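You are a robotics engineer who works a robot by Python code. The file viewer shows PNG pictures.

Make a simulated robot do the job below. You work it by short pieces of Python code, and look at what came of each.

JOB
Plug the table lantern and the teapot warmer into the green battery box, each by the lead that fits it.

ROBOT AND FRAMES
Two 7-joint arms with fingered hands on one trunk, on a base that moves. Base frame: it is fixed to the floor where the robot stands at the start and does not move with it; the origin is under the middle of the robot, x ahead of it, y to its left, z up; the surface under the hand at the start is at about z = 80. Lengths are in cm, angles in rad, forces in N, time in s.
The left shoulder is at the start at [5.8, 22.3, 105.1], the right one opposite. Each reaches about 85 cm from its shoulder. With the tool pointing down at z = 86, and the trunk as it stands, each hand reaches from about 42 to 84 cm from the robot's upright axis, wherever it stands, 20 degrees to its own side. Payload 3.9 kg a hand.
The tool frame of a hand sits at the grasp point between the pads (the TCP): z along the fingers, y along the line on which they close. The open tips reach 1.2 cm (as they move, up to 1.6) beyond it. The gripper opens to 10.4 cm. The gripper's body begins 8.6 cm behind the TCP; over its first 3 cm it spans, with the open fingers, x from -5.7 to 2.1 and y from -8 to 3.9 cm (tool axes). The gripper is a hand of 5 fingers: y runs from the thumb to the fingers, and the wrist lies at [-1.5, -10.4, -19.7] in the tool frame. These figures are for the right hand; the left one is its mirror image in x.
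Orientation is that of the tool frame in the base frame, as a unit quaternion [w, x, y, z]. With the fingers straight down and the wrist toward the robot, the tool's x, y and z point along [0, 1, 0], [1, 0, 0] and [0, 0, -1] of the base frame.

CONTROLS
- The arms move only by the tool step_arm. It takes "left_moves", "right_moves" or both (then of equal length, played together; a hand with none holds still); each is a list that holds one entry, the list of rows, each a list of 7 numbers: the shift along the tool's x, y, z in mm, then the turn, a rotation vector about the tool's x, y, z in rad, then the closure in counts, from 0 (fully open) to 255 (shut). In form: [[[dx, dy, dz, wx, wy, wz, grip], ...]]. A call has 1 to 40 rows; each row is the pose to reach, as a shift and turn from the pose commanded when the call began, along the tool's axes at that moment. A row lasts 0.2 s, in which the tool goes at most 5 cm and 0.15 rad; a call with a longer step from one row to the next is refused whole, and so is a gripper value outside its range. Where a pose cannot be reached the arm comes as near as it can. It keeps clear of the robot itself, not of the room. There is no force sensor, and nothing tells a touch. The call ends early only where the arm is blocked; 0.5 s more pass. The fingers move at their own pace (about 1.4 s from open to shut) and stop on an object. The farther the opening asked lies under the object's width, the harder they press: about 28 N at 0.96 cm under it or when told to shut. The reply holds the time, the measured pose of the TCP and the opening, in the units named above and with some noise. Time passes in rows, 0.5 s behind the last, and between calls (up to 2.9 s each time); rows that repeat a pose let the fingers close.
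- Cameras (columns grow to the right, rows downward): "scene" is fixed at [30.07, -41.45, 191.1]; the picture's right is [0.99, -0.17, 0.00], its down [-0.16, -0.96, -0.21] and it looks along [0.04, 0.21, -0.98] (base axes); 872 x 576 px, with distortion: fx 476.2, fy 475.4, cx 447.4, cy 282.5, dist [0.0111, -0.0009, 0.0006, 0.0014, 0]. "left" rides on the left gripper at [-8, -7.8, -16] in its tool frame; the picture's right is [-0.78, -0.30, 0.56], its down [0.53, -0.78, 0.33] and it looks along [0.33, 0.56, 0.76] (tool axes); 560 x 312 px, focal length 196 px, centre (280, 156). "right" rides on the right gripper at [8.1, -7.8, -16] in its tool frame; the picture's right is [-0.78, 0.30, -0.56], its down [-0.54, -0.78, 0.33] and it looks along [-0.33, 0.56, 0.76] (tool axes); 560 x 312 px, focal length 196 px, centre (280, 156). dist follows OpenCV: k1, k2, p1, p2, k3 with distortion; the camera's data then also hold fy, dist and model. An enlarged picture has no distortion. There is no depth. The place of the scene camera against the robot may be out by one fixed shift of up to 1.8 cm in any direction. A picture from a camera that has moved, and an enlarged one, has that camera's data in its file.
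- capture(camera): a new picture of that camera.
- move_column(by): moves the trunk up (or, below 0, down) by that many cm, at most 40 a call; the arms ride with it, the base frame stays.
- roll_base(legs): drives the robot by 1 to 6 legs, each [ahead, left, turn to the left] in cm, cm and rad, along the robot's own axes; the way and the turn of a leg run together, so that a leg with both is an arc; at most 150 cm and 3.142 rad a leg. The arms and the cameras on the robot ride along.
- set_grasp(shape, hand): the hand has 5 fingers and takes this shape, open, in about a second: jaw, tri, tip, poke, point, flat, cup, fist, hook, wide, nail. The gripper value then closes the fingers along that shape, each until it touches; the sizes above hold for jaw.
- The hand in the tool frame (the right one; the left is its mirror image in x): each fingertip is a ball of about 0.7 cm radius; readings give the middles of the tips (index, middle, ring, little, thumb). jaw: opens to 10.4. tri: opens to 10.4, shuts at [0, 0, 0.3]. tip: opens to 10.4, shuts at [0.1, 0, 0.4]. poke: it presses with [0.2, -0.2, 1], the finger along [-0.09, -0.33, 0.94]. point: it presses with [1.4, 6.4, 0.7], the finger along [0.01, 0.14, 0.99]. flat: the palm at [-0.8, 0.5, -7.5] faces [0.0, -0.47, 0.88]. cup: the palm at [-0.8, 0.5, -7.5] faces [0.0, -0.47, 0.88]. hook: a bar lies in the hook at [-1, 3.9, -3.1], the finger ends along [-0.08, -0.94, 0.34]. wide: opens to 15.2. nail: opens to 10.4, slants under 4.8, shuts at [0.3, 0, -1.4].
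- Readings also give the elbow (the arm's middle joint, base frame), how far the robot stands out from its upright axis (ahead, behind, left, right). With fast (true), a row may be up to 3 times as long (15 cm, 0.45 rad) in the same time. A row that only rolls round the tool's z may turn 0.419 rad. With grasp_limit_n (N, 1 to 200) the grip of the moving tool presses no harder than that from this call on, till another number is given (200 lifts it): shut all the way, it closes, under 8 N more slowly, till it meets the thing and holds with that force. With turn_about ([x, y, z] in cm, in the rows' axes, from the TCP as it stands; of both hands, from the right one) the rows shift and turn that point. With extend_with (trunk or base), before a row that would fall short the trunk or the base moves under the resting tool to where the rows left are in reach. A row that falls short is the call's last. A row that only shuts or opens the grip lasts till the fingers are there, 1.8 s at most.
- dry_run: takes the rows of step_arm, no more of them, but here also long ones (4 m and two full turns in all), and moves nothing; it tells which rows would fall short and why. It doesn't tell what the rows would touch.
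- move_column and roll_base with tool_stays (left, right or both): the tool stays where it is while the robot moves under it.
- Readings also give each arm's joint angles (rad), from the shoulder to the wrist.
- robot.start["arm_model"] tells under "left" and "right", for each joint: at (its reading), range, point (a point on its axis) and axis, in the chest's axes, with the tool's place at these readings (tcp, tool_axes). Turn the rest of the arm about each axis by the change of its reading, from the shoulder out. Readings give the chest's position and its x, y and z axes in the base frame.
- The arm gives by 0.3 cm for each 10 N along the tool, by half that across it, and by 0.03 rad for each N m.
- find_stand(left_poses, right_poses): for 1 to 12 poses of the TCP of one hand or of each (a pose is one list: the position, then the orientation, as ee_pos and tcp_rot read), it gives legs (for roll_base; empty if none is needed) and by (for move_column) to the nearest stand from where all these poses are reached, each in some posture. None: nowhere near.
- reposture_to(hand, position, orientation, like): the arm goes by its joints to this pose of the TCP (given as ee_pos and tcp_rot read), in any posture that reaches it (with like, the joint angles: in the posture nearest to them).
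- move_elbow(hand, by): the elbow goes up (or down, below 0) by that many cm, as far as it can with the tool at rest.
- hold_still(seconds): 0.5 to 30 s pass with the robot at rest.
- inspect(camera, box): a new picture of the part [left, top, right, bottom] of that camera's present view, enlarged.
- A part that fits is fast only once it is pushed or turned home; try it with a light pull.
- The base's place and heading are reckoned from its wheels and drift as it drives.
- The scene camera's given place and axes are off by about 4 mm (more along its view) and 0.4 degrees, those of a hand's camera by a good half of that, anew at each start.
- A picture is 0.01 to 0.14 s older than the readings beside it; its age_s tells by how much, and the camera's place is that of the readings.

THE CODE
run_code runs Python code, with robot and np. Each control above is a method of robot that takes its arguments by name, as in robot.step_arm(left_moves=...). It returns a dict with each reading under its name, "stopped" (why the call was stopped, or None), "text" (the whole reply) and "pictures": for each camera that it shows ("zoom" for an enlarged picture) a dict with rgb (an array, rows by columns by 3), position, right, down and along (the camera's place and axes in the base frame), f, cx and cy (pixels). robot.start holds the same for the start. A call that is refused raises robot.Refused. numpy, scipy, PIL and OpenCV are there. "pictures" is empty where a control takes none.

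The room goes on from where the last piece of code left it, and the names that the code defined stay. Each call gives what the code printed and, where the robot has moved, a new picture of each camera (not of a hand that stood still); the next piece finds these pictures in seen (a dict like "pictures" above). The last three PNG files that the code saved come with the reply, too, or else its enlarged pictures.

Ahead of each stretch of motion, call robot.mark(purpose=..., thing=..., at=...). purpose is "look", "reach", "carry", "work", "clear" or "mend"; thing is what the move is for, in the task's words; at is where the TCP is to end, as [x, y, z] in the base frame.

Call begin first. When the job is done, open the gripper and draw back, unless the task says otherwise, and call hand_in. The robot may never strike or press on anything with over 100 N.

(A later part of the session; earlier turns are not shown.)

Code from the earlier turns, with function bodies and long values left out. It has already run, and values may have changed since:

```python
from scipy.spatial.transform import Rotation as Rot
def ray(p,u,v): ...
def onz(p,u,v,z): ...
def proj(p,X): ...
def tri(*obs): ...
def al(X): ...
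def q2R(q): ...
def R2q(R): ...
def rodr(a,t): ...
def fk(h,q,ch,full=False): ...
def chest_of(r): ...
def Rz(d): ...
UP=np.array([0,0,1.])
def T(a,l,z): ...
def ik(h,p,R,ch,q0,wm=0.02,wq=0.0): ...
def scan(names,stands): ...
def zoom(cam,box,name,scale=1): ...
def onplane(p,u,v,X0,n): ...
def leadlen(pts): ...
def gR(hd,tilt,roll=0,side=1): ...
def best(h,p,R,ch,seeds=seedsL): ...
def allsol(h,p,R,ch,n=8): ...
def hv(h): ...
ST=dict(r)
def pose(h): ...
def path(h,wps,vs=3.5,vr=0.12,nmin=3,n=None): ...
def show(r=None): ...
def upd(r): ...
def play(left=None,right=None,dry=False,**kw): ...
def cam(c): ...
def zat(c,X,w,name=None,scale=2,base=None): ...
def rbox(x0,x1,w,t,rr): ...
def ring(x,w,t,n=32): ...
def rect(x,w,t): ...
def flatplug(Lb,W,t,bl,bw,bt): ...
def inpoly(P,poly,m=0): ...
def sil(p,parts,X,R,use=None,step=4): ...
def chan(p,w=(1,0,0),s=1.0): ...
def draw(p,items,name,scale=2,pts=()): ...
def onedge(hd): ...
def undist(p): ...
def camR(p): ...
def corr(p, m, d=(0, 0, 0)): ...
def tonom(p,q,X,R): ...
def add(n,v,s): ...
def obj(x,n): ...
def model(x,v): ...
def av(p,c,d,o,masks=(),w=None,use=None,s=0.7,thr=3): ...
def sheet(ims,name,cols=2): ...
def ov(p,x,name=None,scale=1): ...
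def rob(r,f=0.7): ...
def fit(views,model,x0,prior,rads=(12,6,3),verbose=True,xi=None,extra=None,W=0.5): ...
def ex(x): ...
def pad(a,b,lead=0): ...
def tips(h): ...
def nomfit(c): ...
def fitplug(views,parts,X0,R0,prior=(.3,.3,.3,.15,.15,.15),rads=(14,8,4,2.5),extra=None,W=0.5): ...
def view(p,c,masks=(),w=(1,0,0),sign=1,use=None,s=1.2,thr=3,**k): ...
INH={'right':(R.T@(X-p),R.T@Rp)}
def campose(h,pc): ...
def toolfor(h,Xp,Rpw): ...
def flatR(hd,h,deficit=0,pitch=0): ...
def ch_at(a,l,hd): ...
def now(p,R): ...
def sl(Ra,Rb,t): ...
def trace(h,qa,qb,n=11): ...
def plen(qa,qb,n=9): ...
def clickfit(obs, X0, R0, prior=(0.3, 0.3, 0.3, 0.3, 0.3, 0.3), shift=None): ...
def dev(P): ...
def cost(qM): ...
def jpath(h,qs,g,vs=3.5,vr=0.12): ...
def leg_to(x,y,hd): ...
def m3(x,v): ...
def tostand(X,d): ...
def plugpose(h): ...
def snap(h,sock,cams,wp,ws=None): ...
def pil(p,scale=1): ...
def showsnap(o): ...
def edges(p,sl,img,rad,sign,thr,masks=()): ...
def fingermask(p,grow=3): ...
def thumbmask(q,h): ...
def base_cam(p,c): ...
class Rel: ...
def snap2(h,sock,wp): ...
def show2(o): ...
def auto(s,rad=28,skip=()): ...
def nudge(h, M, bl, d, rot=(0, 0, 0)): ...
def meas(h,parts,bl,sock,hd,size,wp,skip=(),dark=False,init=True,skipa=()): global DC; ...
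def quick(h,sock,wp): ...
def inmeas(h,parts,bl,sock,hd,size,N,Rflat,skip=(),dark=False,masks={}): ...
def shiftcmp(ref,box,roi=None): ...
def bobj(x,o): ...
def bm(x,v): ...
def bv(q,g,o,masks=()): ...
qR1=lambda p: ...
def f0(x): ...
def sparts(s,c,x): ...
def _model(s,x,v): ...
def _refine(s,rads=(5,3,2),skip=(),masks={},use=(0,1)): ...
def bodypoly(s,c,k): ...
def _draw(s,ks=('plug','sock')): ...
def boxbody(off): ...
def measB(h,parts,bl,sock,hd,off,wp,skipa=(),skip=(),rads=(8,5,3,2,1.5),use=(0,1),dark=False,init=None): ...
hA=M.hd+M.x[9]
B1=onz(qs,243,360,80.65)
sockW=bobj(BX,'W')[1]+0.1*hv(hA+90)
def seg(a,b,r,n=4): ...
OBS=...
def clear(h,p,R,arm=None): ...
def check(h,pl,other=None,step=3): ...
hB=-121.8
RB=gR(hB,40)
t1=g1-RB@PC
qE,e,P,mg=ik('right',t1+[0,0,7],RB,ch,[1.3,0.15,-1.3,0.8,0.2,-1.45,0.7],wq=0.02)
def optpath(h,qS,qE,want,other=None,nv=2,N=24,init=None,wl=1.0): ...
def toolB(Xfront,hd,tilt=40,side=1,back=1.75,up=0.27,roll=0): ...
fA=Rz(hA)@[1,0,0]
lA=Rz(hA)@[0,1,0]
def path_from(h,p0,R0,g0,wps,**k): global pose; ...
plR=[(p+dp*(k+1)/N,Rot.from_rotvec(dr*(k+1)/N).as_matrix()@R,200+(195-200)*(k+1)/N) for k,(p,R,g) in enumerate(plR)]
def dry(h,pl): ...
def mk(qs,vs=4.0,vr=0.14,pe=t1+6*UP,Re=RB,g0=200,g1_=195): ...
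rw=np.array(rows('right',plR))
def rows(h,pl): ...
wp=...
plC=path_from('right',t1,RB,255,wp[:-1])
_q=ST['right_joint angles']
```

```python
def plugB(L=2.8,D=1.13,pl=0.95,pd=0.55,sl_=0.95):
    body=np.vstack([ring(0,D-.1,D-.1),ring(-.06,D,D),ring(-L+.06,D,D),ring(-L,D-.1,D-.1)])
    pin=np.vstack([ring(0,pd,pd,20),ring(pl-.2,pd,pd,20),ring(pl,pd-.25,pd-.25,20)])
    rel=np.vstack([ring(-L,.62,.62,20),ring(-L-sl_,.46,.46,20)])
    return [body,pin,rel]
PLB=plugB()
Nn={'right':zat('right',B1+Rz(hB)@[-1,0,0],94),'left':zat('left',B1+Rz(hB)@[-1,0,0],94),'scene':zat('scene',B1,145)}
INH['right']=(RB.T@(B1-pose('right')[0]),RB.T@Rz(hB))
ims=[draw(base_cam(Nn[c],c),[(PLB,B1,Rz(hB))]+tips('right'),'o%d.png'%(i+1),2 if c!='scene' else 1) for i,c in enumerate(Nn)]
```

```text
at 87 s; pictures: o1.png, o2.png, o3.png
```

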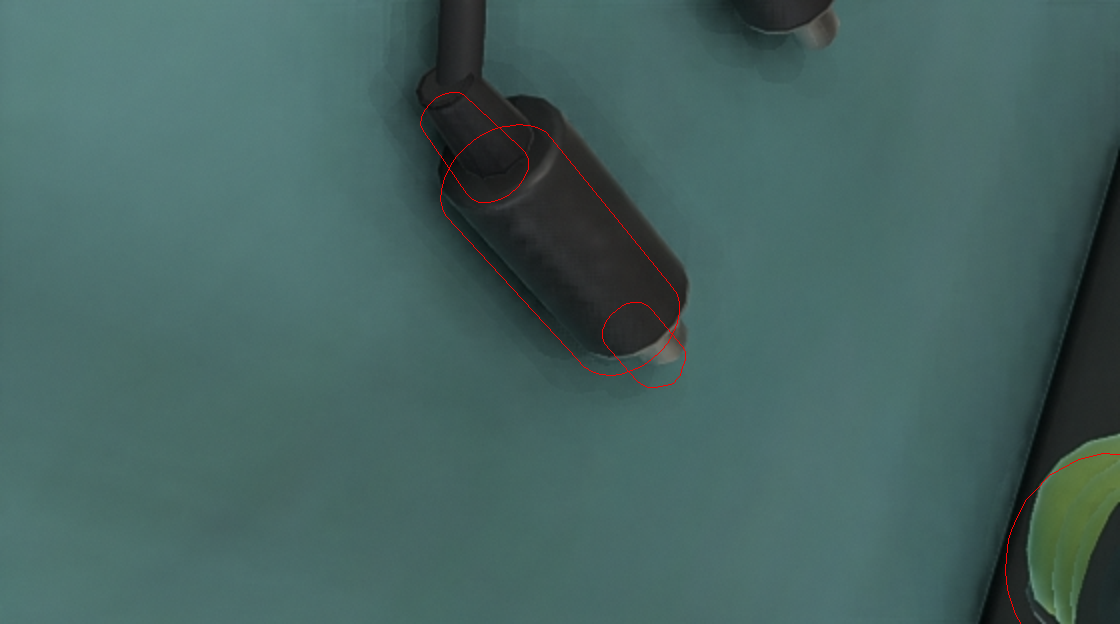

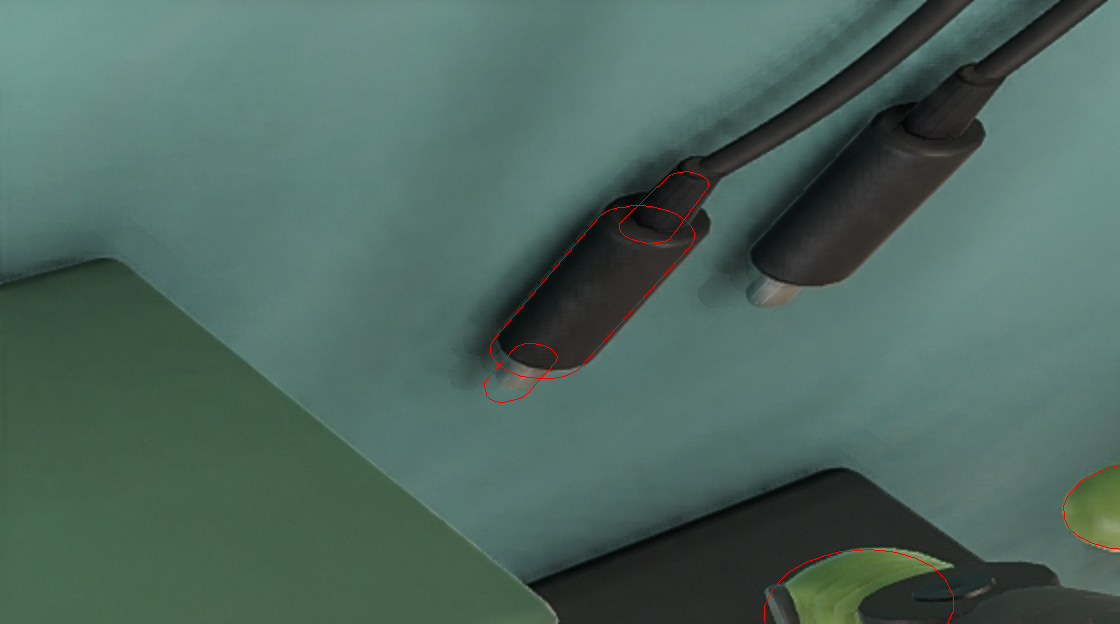

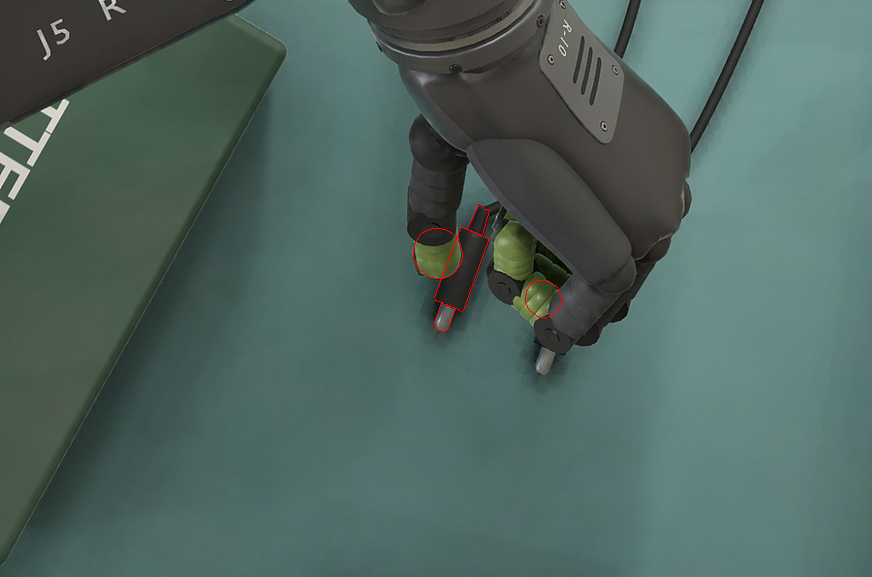

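```python
def fitB(Nn,X0,R0,h='right',dims=True,prX=(.3,.3,.1),prR=(.001,.01,.05),masks={},use=(0,1,2),rads=(16,8,4,2.5,1.5),sh={'scene':.15,'left':.15,'right':.15}):
    cams=list(Nn);Q={c:base_cam(Nn[c],c) for c in cams}
    d0=np.array(BD);x0=np.r_[np.zeros(6),d0,np.zeros(3*len(cams))]
    pr=np.r_[prX,prR,[.1,.03,.08,.02,.1] if dims else [1e-4]*5,np.concatenate([[.03 if c==h else sh[c]]*3 for c in cams])]
    def cm(x,c): i=11+3*cams.index(c);return corr(Q[c],np.r_[x[i:i+3],0,0,0])
    def pz(x): return X0+x[:3],R0@Rot.from_rotvec(x[3:6]).as_matrix()
    def m(x,v): return (plugB(*x[6:11]),)+tonom(v['p'],cm(x,v['c']),*pz(x))
    V=[]
    for c in cams:
        mk=list(masks.get(c,[]))+[fingermask(Q[c])]
        V.append(dict(p=Q[c],c=c,img=chan(Q[c],(-1,1,0),.8),sign=-1,thr=1.5,use=list(use),step=3,masks=mk,rs=1 if c==h else .6))
    x=fit(V,m,x0,pr,rads=rads);X,R=pz(x)
    print('X',X,'hd %.1f pitch %.1f'%(np.degrees(np.arctan2(R[1,0],R[0,0])),np.degrees(np.arcsin(R[2,0]))),'dims',x[6:11],'shifts',x[11:])
    for i,c in enumerate(cams): draw(cm(x,c),[(plugB(*x[6:11]),X,R)],'o%d.png'%(i+1),2 if c!='scene' else 1,pts=[e[6] for e in V[i]['E']])
    return X,R,x[6:11],campose(h,Nn[h]) if h in Nn else None
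BD=[2.8,1.13,.95,.55,.95]
res=[]
for k in range(4):
    Nn={'right':zat('right',B1+Rz(hB)@[-1,0,0],94),'left':zat('left',B1+Rz(hB)@[-1,0,0],94),'scene':zat('scene',B1,145)}
    X,R,dm,(pc,Rc)=fitB(Nn,B1,Rz(hB));res.append(np.r_[Rc.T@(X-pc),Rc.T@R[:,0],dm,pc]);print(res[-1])
print(np.mean(res,0))
```

```text
n [102, 80, 74] med [0.25, 0.09, 0.1]
X [ 42.42 -52.6   80.69] hd -121.8 pitch 0.2 dims [2.86 1.2  0.89 0.54 1.03] shifts [-0.01  0.01  0.    0.04  0.03 -0.05  0.19 -0.08 -0.01]
[  2.86  -0.02   6.25  -0.77   0.     0.64   2.86   1.2    0.89   0.54   1.03  43.4  -51.04  87.31]
n [101, 82, 74] med [0.26, 0.12, 0.11]
X [ 42.41 -52.6   80.68] hd -121.8 pitch 0.2 dims [2.86 1.2  0.88 0.54 1.03] shifts [-0.01  0.01  0.    0.04  0.03 -0.04  0.2  -0.09 -0.  ]
[  2.86  -0.02   6.26  -0.77   0.     0.64   2.86   1.2    0.88   0.54   1.03  43.4  -51.04  87.31]
n [103, 81, 74] med [0.28, 0.11, 0.12]
X [ 42.42 -52.61  80.68] hd -121.8 pitch 0.2 dims [2.86 1.2  0.88 0.54 1.04] shifts [-0.01  0.01  0.    0.04  0.03 -0.04  0.2  -0.09 -0.  ]
[  2.86  -0.02   6.26  -0.77   0.     0.64   2.86   1.2    0.88   0.54   1.04  43.4  -51.04  87.31]
n [103, 81, 75] med [0.26, 0.08, 0.11]
X [ 42.41 -52.6   80.68] hd -121.8 pitch 0.2 dims [2.86 1.2  0.88 0.54 1.04] shifts [-0.01  0.01  0.    0.04  0.03 -0.04  0.2  -0.09 -0.  ]
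[  2.86  -0.02   6.26  -0.77   0.     0.64   2.86   1.2    0.88   0.54   1.04  43.4  -51.04  87.31]
[  2.86  -0.02   6.26  -0.77   0.     0.64   2.86   1.2    0.88   0.54   1.03  43.4  -51.04  87.31]
at 87 s; pictures: o1.png, o2.png, o3.png
```

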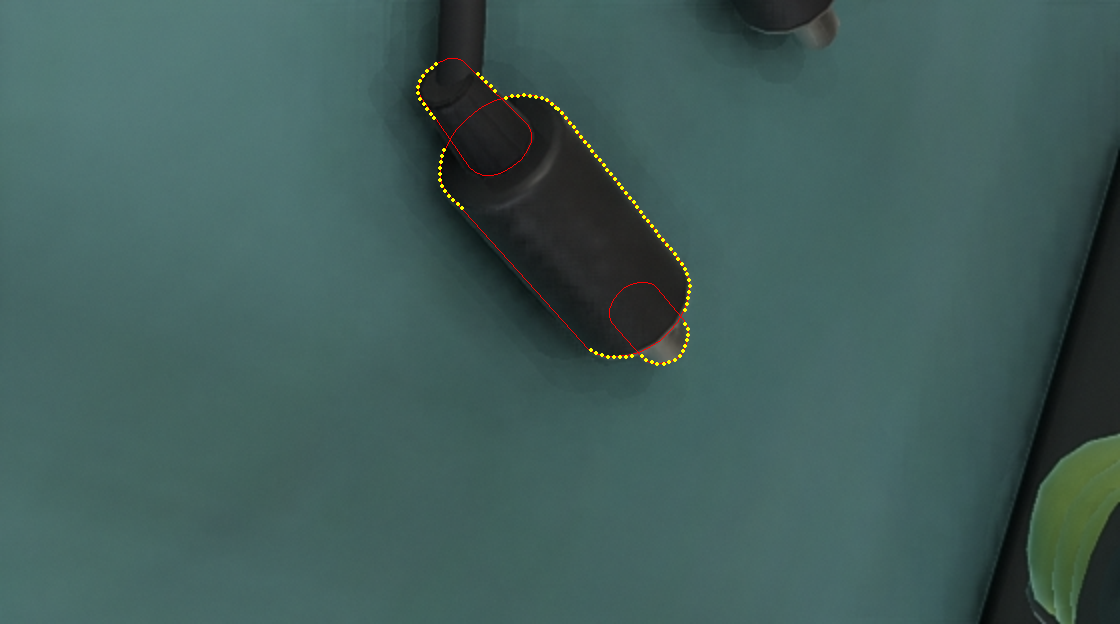

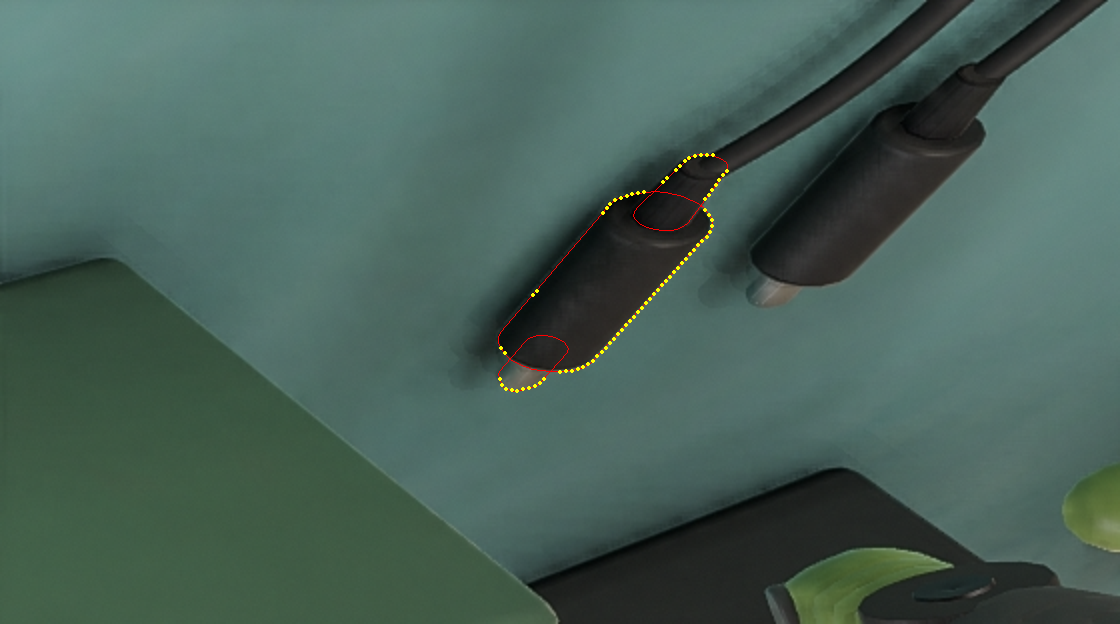

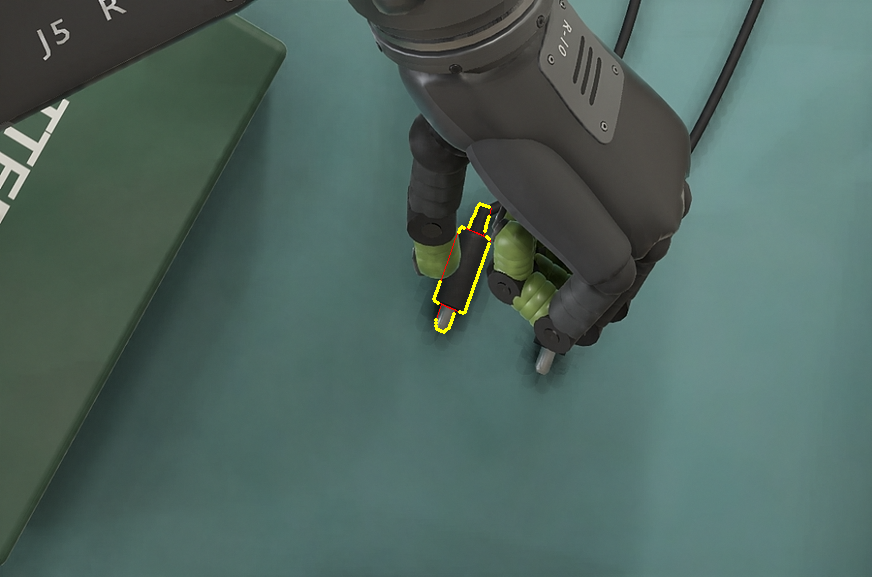

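```python
BD=[2.86,1.2,.89,.54,1.03];PLB=plugB(*BD);blB=0.89
m_=np.mean(res,0);p,R=pose('right')
Xw=p+R@m_[:3];ax=R@m_[3:6];print(Xw,ax)
def graspmove(h,Xt,axt,back=1.8,up=0.2,yoff=0.05):
    p,R=pose(h);Xw=p+R@Xt;ax=R@axt;hd=np.degrees(np.arctan2(ax[1],ax[0]));Rg=gR(hd,40)
    return Xw-Rz(hd)@[back,0,0]+up*UP-Rg@np.array([0.02,yoff,0.34]),Rg
pg,Rg=graspmove('right',m_[:3],m_[3:6]);print(pg,p)
pl=path('right',[(pg,Rg,195)],vs=1.6);print(dry('right',pl))
r=play(right=pl)
Nn={'right':zat('right',Xw+Rz(hB)@[-1,0,0],94,'r.png'),'left':zat('left',Xw+Rz(hB)@[-1,0,0],94,'l.png'),'scene':zat('scene',Xw,145,'s.png')}
```

```text
[ 42.28 -52.54  80.64] [-0.53 -0.85  0.01]
[ 43.29 -50.81  81.12] [ 43.28 -50.97  87.27]
every row is in reach
right rows 6 err [0.26 0.26 0.01] [-0.14  0.11 -0.03]
["right joints allow a turn about the tool's z of: [0.175, -0.873]"]
clock 88.9; stopped None; 
left [16.8, -11.35, 93.16] [-0.095, 0.058, 0.731, -0.673] open 1.84 idx [0.0, 1.51, 0.4] th [-0.03, -1.67, 0.31] 
   q [1.857, 1.162, -2.276, 2.321, 2.014, -0.443, 2.288] elbow [  1.35  37.42 118.2 ]
right [43.55, -50.55, 81.13] [0.167, 0.82, 0.457, -0.3] open 2.28 idx [-0.01, 1.76, 0.4] th [-0.1, -1.98, 0.27] 
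   q [1.21, -0.01, -1.136, 0.494, 0.07, -1.375, 0.686] elbow [ 24.54 -32.86 103.31]
at 89 s; pictures: scene, right, r.png, l.png, s.png
```

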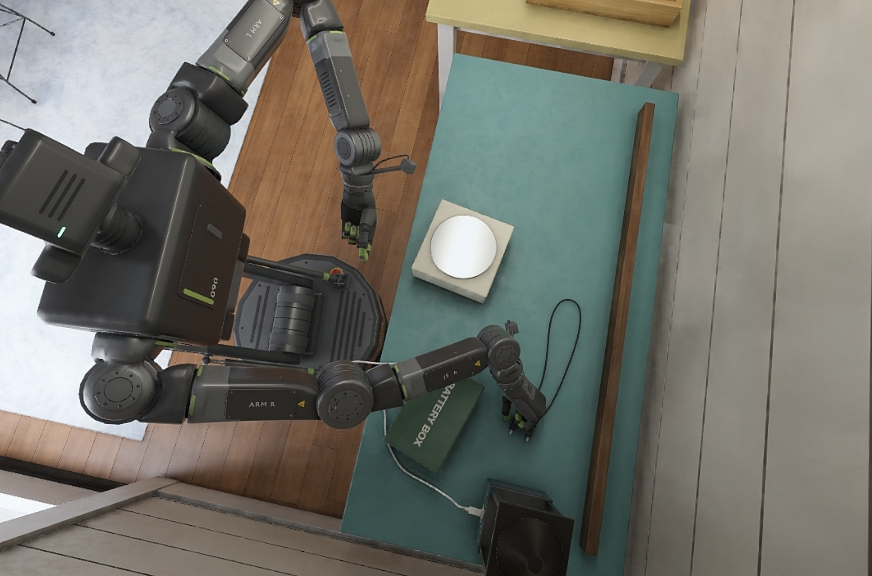

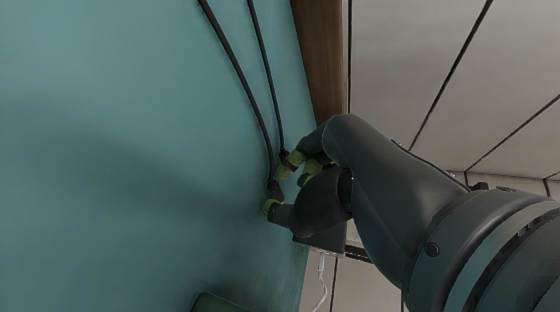

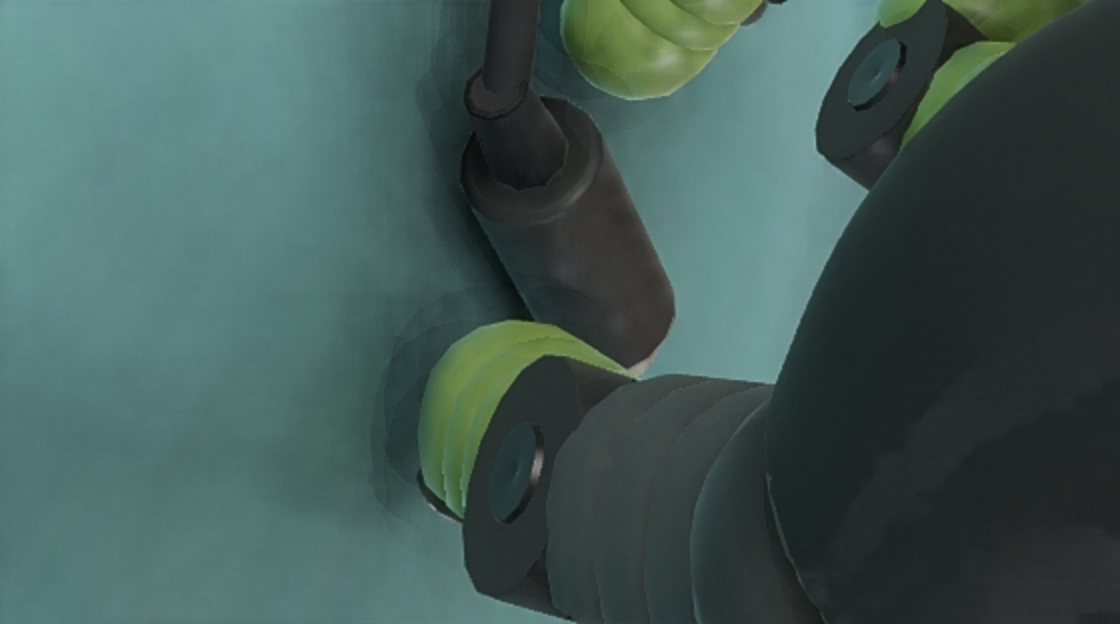

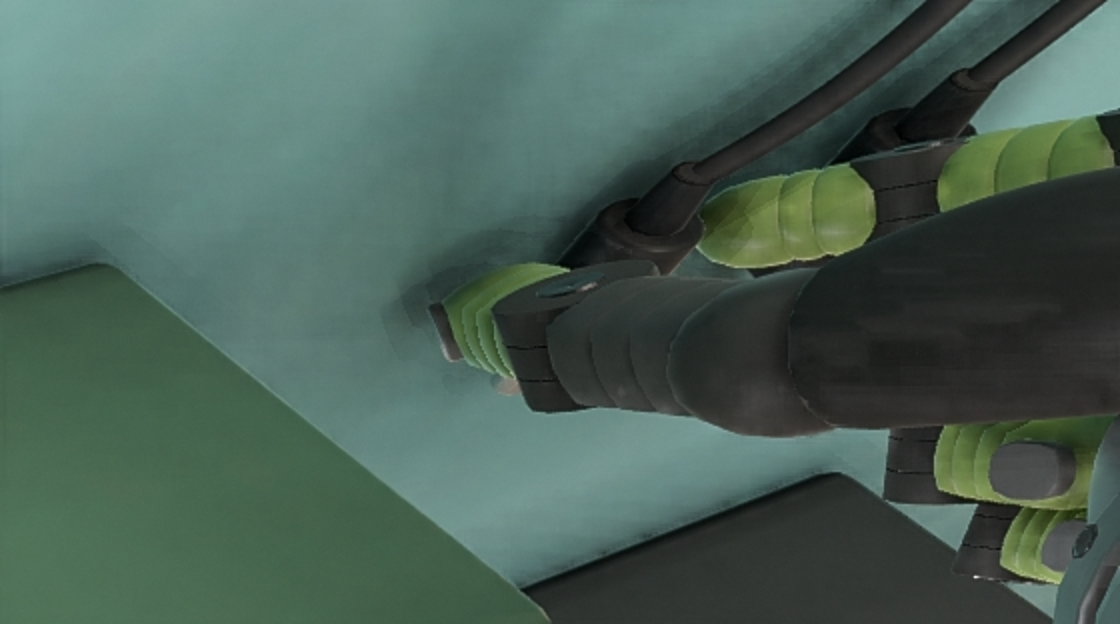

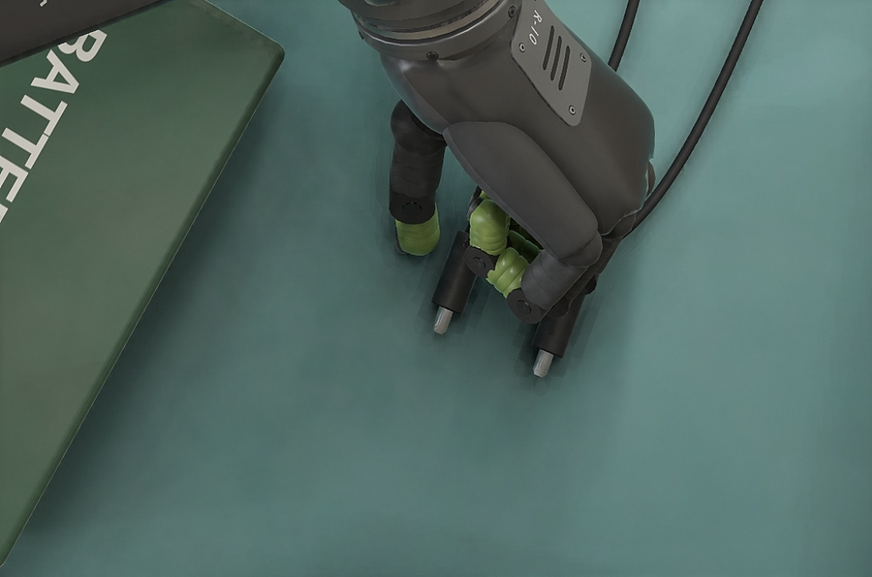

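```python
def thumbpoly(c,Nn,h='right'): return thumbmask(base_cam(Nn[c],c),h)
X,R,dm,(pc,Rc)=fitB(Nn,np.array([42.41,-52.6,80.68]),Rz(hB),dims=False,masks={c:[thumbpoly(c,Nn)] for c in('right','left')},rads=(12,6,3,2))
t_=Rc.T@(X-pc);a_=Rc.T@R[:,0];print('in hand',t_,a_,'TCP',pc)
for k in(0,4): print(k,Rz(-hB)@(pc+Rc@np.array(ST['right_fingertips'][k])-X))
```

```text
n [82, 40, 53] med [0.26, 0.18, 0.17]
X [ 42.36 -52.6   80.64] hd -121.7 pitch 0.2 dims [2.86 1.2  0.89 0.54 1.03] shifts [ 0.    0.   -0.   -0.01  0.03  0.02  0.13 -0.06 -0.  ]
in hand [-1.43  0.01  1.79] [-0.77  0.    0.64] TCP [ 43.53 -50.69  81.09]
0 [-1.98  1.75  0.15]
4 [-1.99 -1.99  0.3 ]
at 89 s; pictures: o1.png, o2.png, o3.png
```

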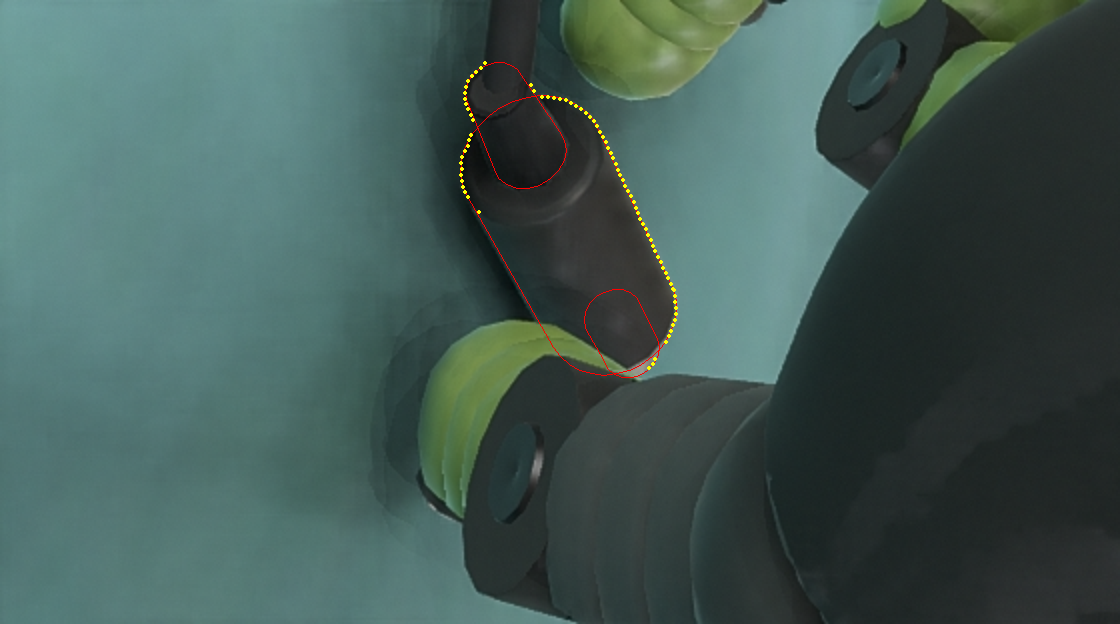

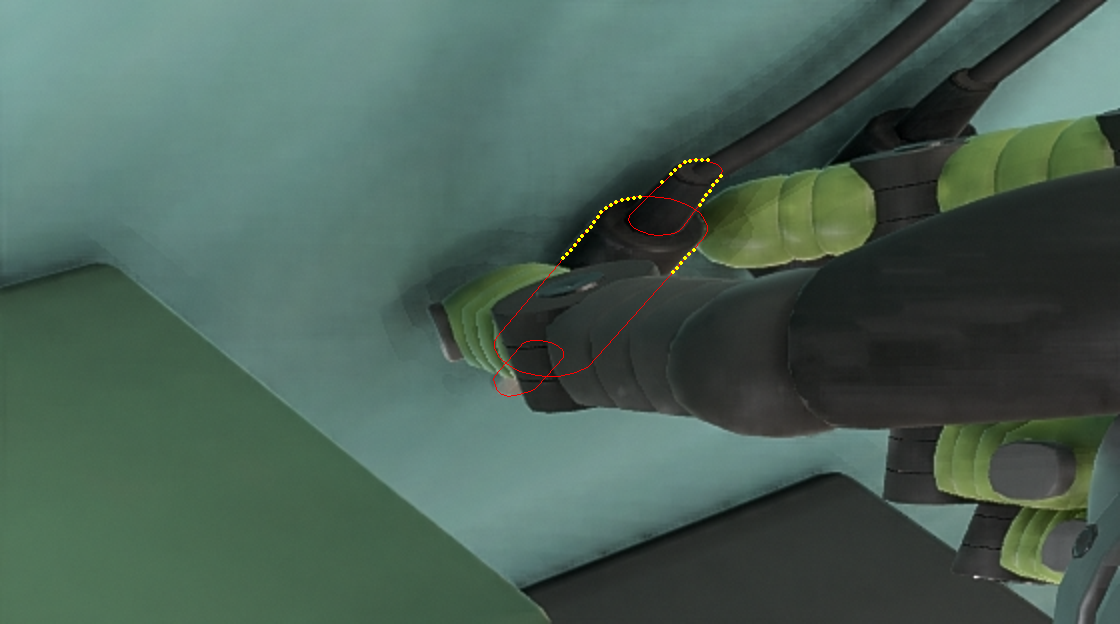

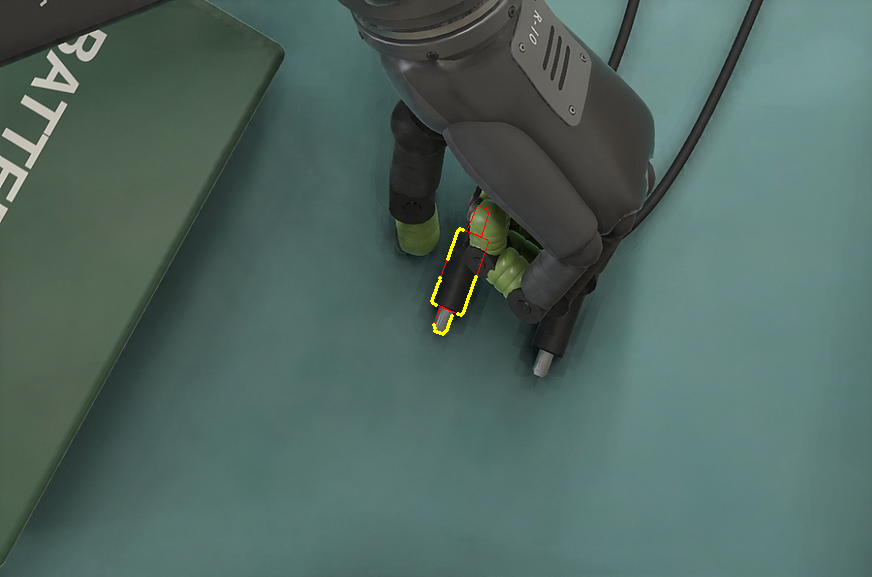

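```python
p,R=pose('right');p1=p+Rz(hB)@[0.28,0.03,-0.04]
r=play(right=[(p1,R,200),(p1,R,255)],grasp_limit_n=20)
Nn={'right':zat('right',Xw+Rz(hB)@[-1,0,0],94),'left':zat('left',Xw+Rz(hB)@[-1,0,0],94),'scene':zat('scene',Xw,145)}
X,R,dm,(pc,Rc)=fitB(Nn,X,R,dims=False,prX=(.2,.2,.1),prR=(.001,.1,.1),masks={c:[thumbpoly(c,Nn)] for c in('right','left')},rads=(12,6,3,2))
t_=Rc.T@(X-pc);a_=Rc.T@R[:,0];print('in hand',t_,a_,'TCP',pc)
for k in(0,4): print(k,R.T@(pc+Rc@np.array(ST['right_fingertips'][k])-X))
```

```text
right rows 2 err [-0.01 -0.09  0.14] [ 0.38 -0.37  0.03]
["right joints allow a turn about the tool's z of: [0.175, -0.873]"]
clock 90.5; stopped None; 
left [16.79, -11.34, 93.15] [-0.095, 0.058, 0.731, -0.673] open 1.84 idx [0.0, 1.51, 0.4] th [-0.03, -1.67, 0.31] 
   q [1.855, 1.162, -2.276, 2.32, 2.014, -0.443, 2.286] elbow [  1.22  37.07 117.92]
right [43.42, -50.89, 81.23] [0.166, 0.822, 0.458, -0.296] open 0.37 idx [0.11, 0.96, 0.53] th [-0.16, -1.09, 0.25] 
   q [1.199, 0.016, -1.133, 0.539, 0.072, -1.389, 0.688] elbow [ 24.63 -33.61 103.17]
n [8, 4, 6] med [0.66, 0.09, 0.38]
X [ 42.43 -52.77  80.72] hd 54.3 pitch -40.0 dims [2.86 1.2  0.89 0.54 1.03] shifts [-0.01 -0.    0.   -0.02  0.    0.03 -0.07 -0.02  0.02]
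in hand [-1.13  0.08  1.68] [1.   0.05 0.  ] TCP [ 43.39 -51.07  81.29]
0 [ 1.28  0.82 -1.16]
4 [ 0.9  -1.22 -1.43]
at 91 s; pictures: scene, right, o1.png, o2.png, o3.png
```

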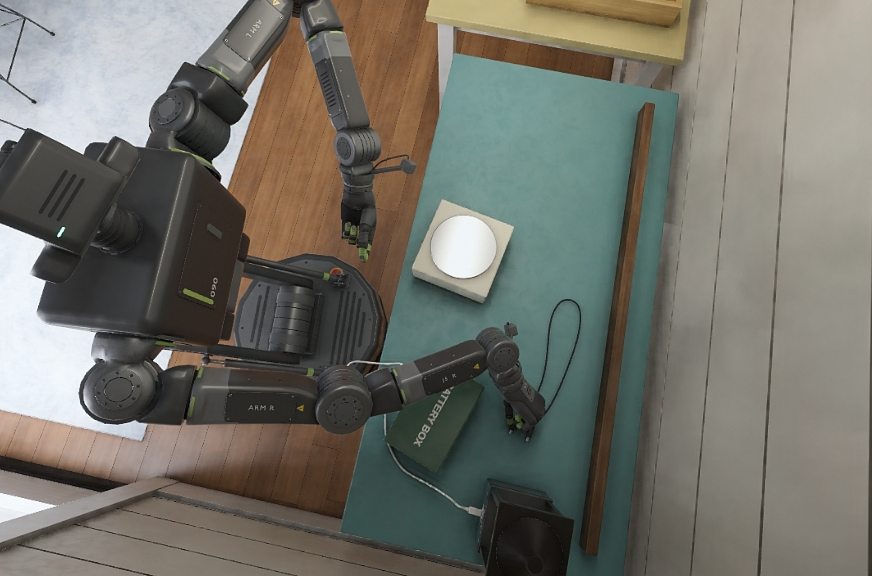

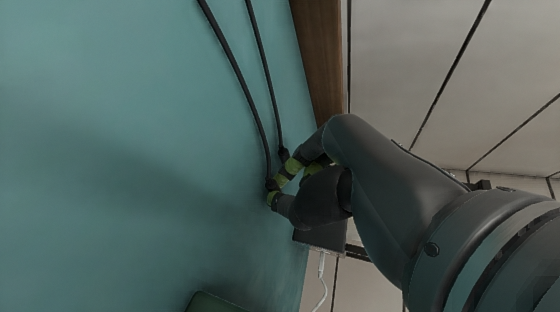

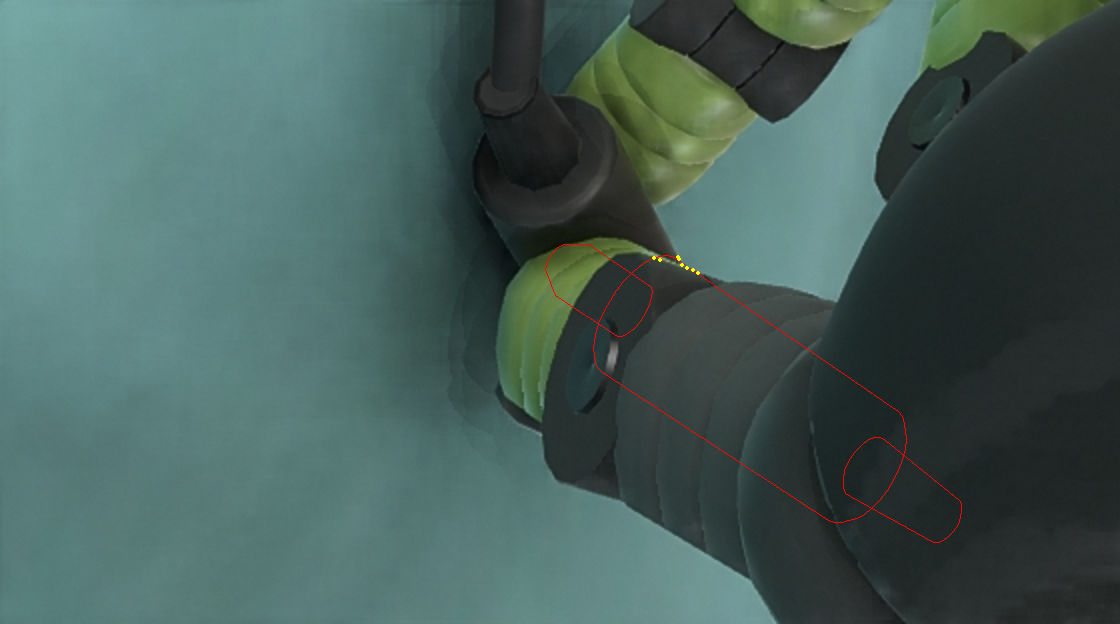

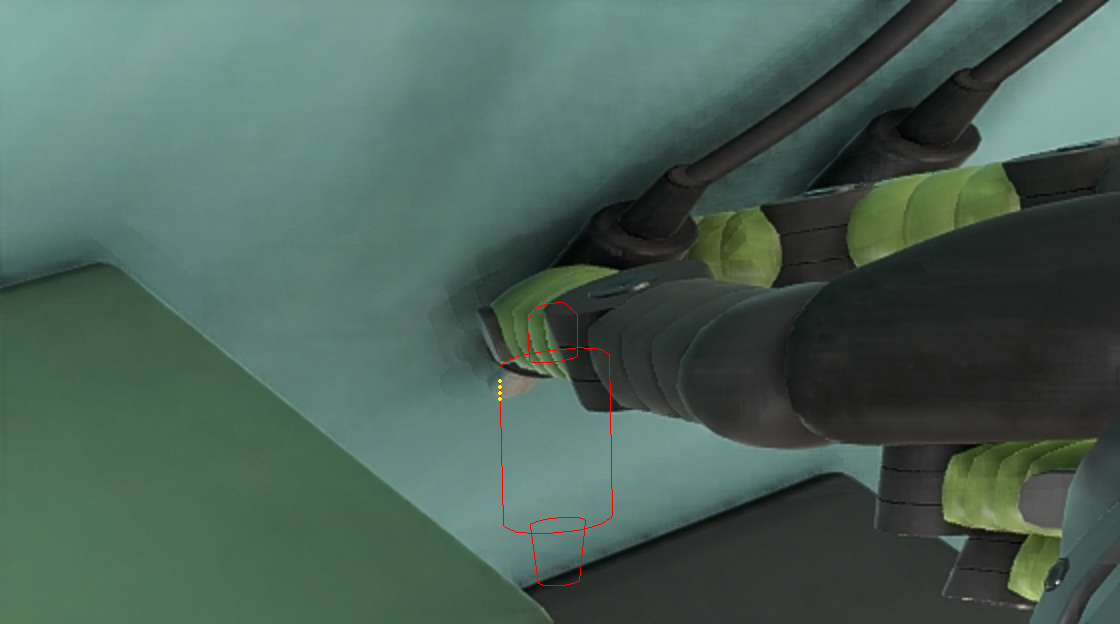

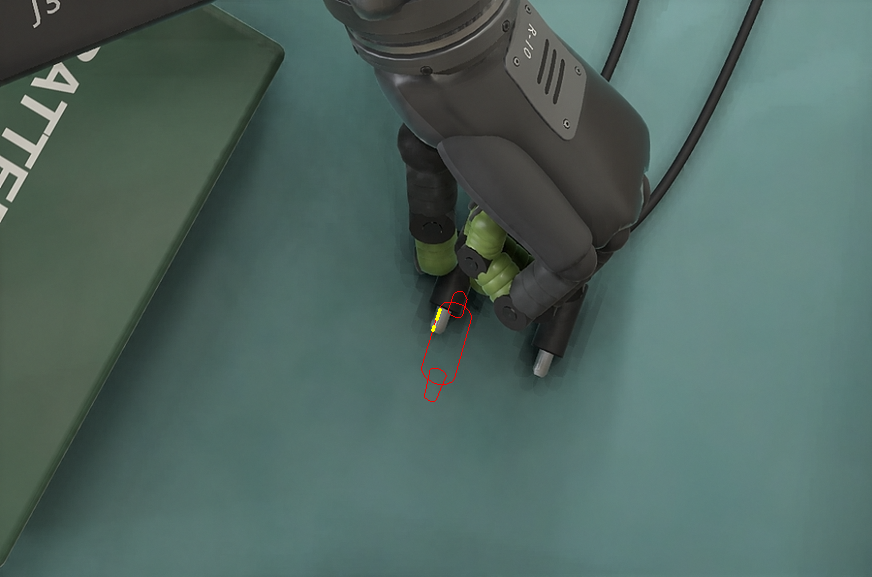

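```python
X,Rpl,dm,(pc,Rc)=fitB(Nn,np.array([42.33,-52.6,80.66]),Rz(hB),dims=False,prX=(.2,.2,.1),prR=(.001,.1,.1),masks={c:[thumbpoly(c,Nn)] for c in('right','left')},rads=(12,6,3,2))
t_=Rc.T@(X-pc);a_=Rc.T@Rpl[:,0];print('in hand',t_,a_,'TCP',pc)
for k in(0,4): print(k,Rpl.T@(pc+Rc@np.array(ST['right_fingertips'][k])-X))
INH['right']=(t_,Rc.T@Rpl)
```

```text
n [43, 43, 27] med [0.24, 0.2, 0.14]
X [ 42.35 -52.68  80.78] hd -121.5 pitch 1.2 dims [2.86 1.2  0.89 0.54 1.03] shifts [-0.02  0.01 -0.    0.07  0.11 -0.04  0.23  0.02 -0.04]
in hand [-1.14 -0.04  1.62] [-0.78  0.    0.62] TCP [ 43.39 -51.07  81.29]
0 [-1.66  1.    0.07]
4 [-1.63 -1.05  0.46]
at 91 s; pictures: o1.png, o2.png, o3.png
```

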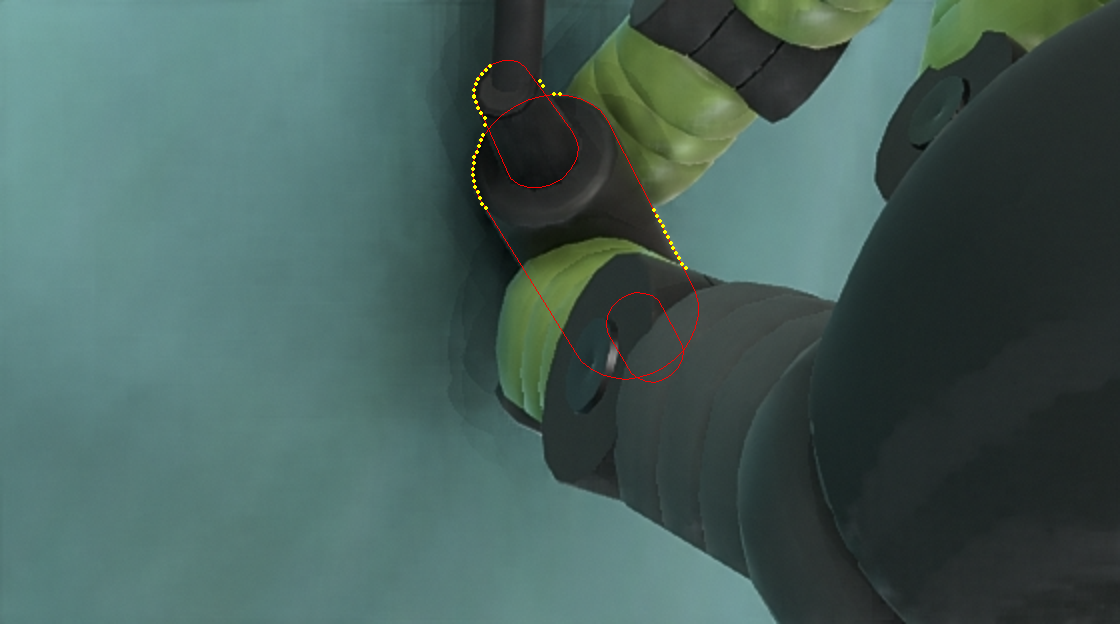

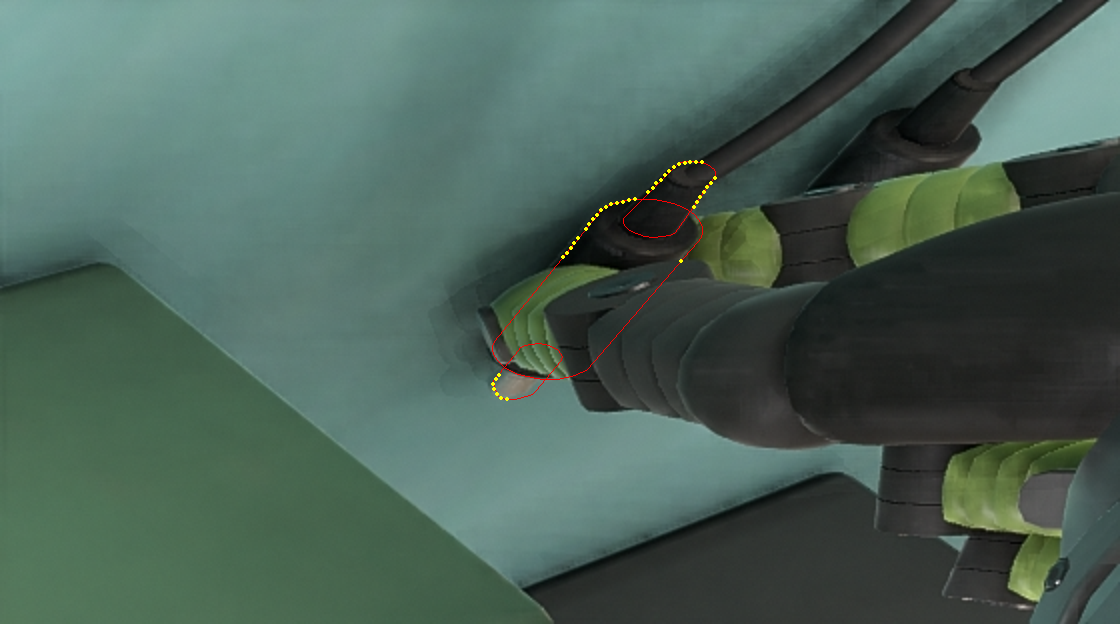

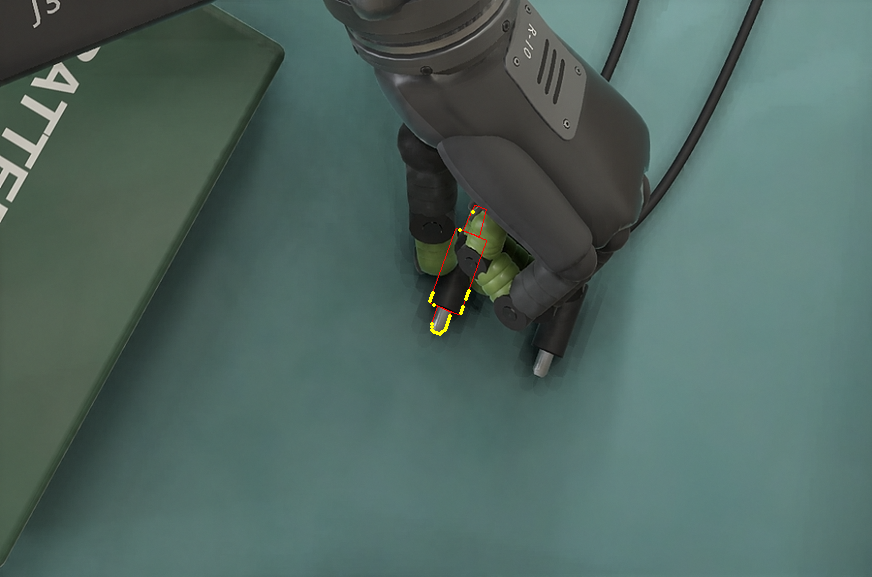

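```python
ch=chest_of(ST)
def plugR(hd,roll=0,pitch=0): return Rz(hd)@Rot.from_euler('y',-pitch,degrees=True).as_matrix()@Rot.from_euler('x',-roll,degrees=True).as_matrix()
print(toolfor('right',sockW,plugR(hA,-20))[1]@gR(hA,40,-20).T)
def BX(ah,lf,z): return np.r_[(sockW+ah*fA+lf*lA)[:2],z]
OBS['wplug']=(BX(-2.0,10,84.05),Rz(hA),np.array([2.0,.9,.5]))
def checkplug(pl):
    mn={}
    for k,(p,R,g) in enumerate(pl):
        X=p+R@INH['right'][0];ax=R@INH['right'][1][:,0];P=X+np.outer([.7,0,-1.4,-2.8,-3.8],ax);rad=np.array([.3,.6,.6,.6,.3])
        for n,(c,Ro,hh) in OBS.items():
            d=np.abs((P-c)@Ro)-hh;o=float((np.linalg.norm(np.maximum(d,0),axis=1)+np.minimum(d.max(1),0)-rad).min())
            if o<mn.get(n,(9,0))[0]: mn[n]=(round(o,1),k)
    print('plug',mn)
X0_,_=plugpose('right');print(Rz(-hA)@(X0_-sockW))
ROLL=-22
wp=[(X0_+[-.2,.3,3.5],hB,0),(T(54,-27,88.5),-112,-3),(BX(10,16.5,90),-88,-10),(BX(2,15.5,89.5),-62,-20),(BX(-2.2,10,87.8),-44,-27),(BX(-2.8,4,85.6),-39,-25),(BX(-2.3,0,84.1),hA,ROLL)]
plC=path('right',[toolfor('right',X,plugR(hd,rl)) for X,hd,rl in wp],vs=3.0,vr=0.11)
print(len(plC));check('right',plC,[pose('left')],step=2);checkplug(plC);print(dry('right',plC))
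```

```text
[[ 1.   -0.01  0.02]
 [ 0.01  1.   -0.02]
 [-0.02  0.02  1.  ]]
[23.13 10.21 -3.35]
22
   0 [ 59. -32.  82.] [ 1.21  0.03 -1.13  0.56  0.08 -1.4   0.68] 0.0 elbow [ 25. -34. 104.]
   2 [ 58. -31.  86.] [ 1.22  0.12 -1.14  0.83  0.12 -1.55  0.66] 0.0 elbow [ 25. -37. 104.]
   4 [ 55. -26.  89.] [ 1.2   0.16 -1.18  1.12  0.12 -1.69  0.68] 0.0 elbow [ 25. -38. 103.]
   6 [ 51. -23.  90.] [ 1.16  0.26 -1.24  1.43  0.12 -1.71  0.68] 0.0 elbow [ 24. -41. 102.]
   8 [ 48. -22.  91.] [ 1.13  0.37 -1.29  1.71  0.1  -1.67  0.67] 0.0 elbow [ 23. -45. 102.]
   10 [ 44. -21.  90.] [ 1.07  0.49 -1.33  1.94  0.04 -1.57  0.67] 0.0 elbow [ 22. -49. 101.]
   12 [ 41. -20.  90.] [ 1.    0.62 -1.36  2.13 -0.06 -1.43  0.67] 0.0 elbow [ 19. -53. 100.]
   14 [ 37. -22.  90.] [ 0.9   0.82 -1.38  2.29 -0.17 -1.17  0.69] 0.0 elbow [ 15. -58. 101.]
   16 [ 33. -25.  88.] [ 0.75  1.09 -1.36  2.36 -0.38 -0.78  0.82] 0.0 elbow [  9. -64. 103.]
   18 [ 31. -29.  87.] [ 0.61  1.3  -1.31  2.36 -0.62 -0.53  1.02] 0.0 elbow [  4. -68. 107.]
   20 [ 29. -34.  85.] [ 0.5   1.43 -1.27  2.32 -0.85 -0.43  1.24] 0.0 elbow [  2. -69. 110.]
   21 [ 29. -35.  85.] [ 0.49  1.44 -1.26  2.32 -0.88 -0.42  1.27] 0.0 elbow [  1. -69. 111.]
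right {'box': (1.8, 4), 'warm': (4.9, 4), 'lant': (11.2, 0), 'table': (2.2, 0), 'rail': (13.7, 0), 'wall': (9.1, 21), 'wplug': (3.6, 16)} other hand 7.6
plug {'table': (0.8, 0), 'box': (0.3, 15), 'wplug': (2.1, 17)}
every row is in reach
at 91 s; pictures: scene
```

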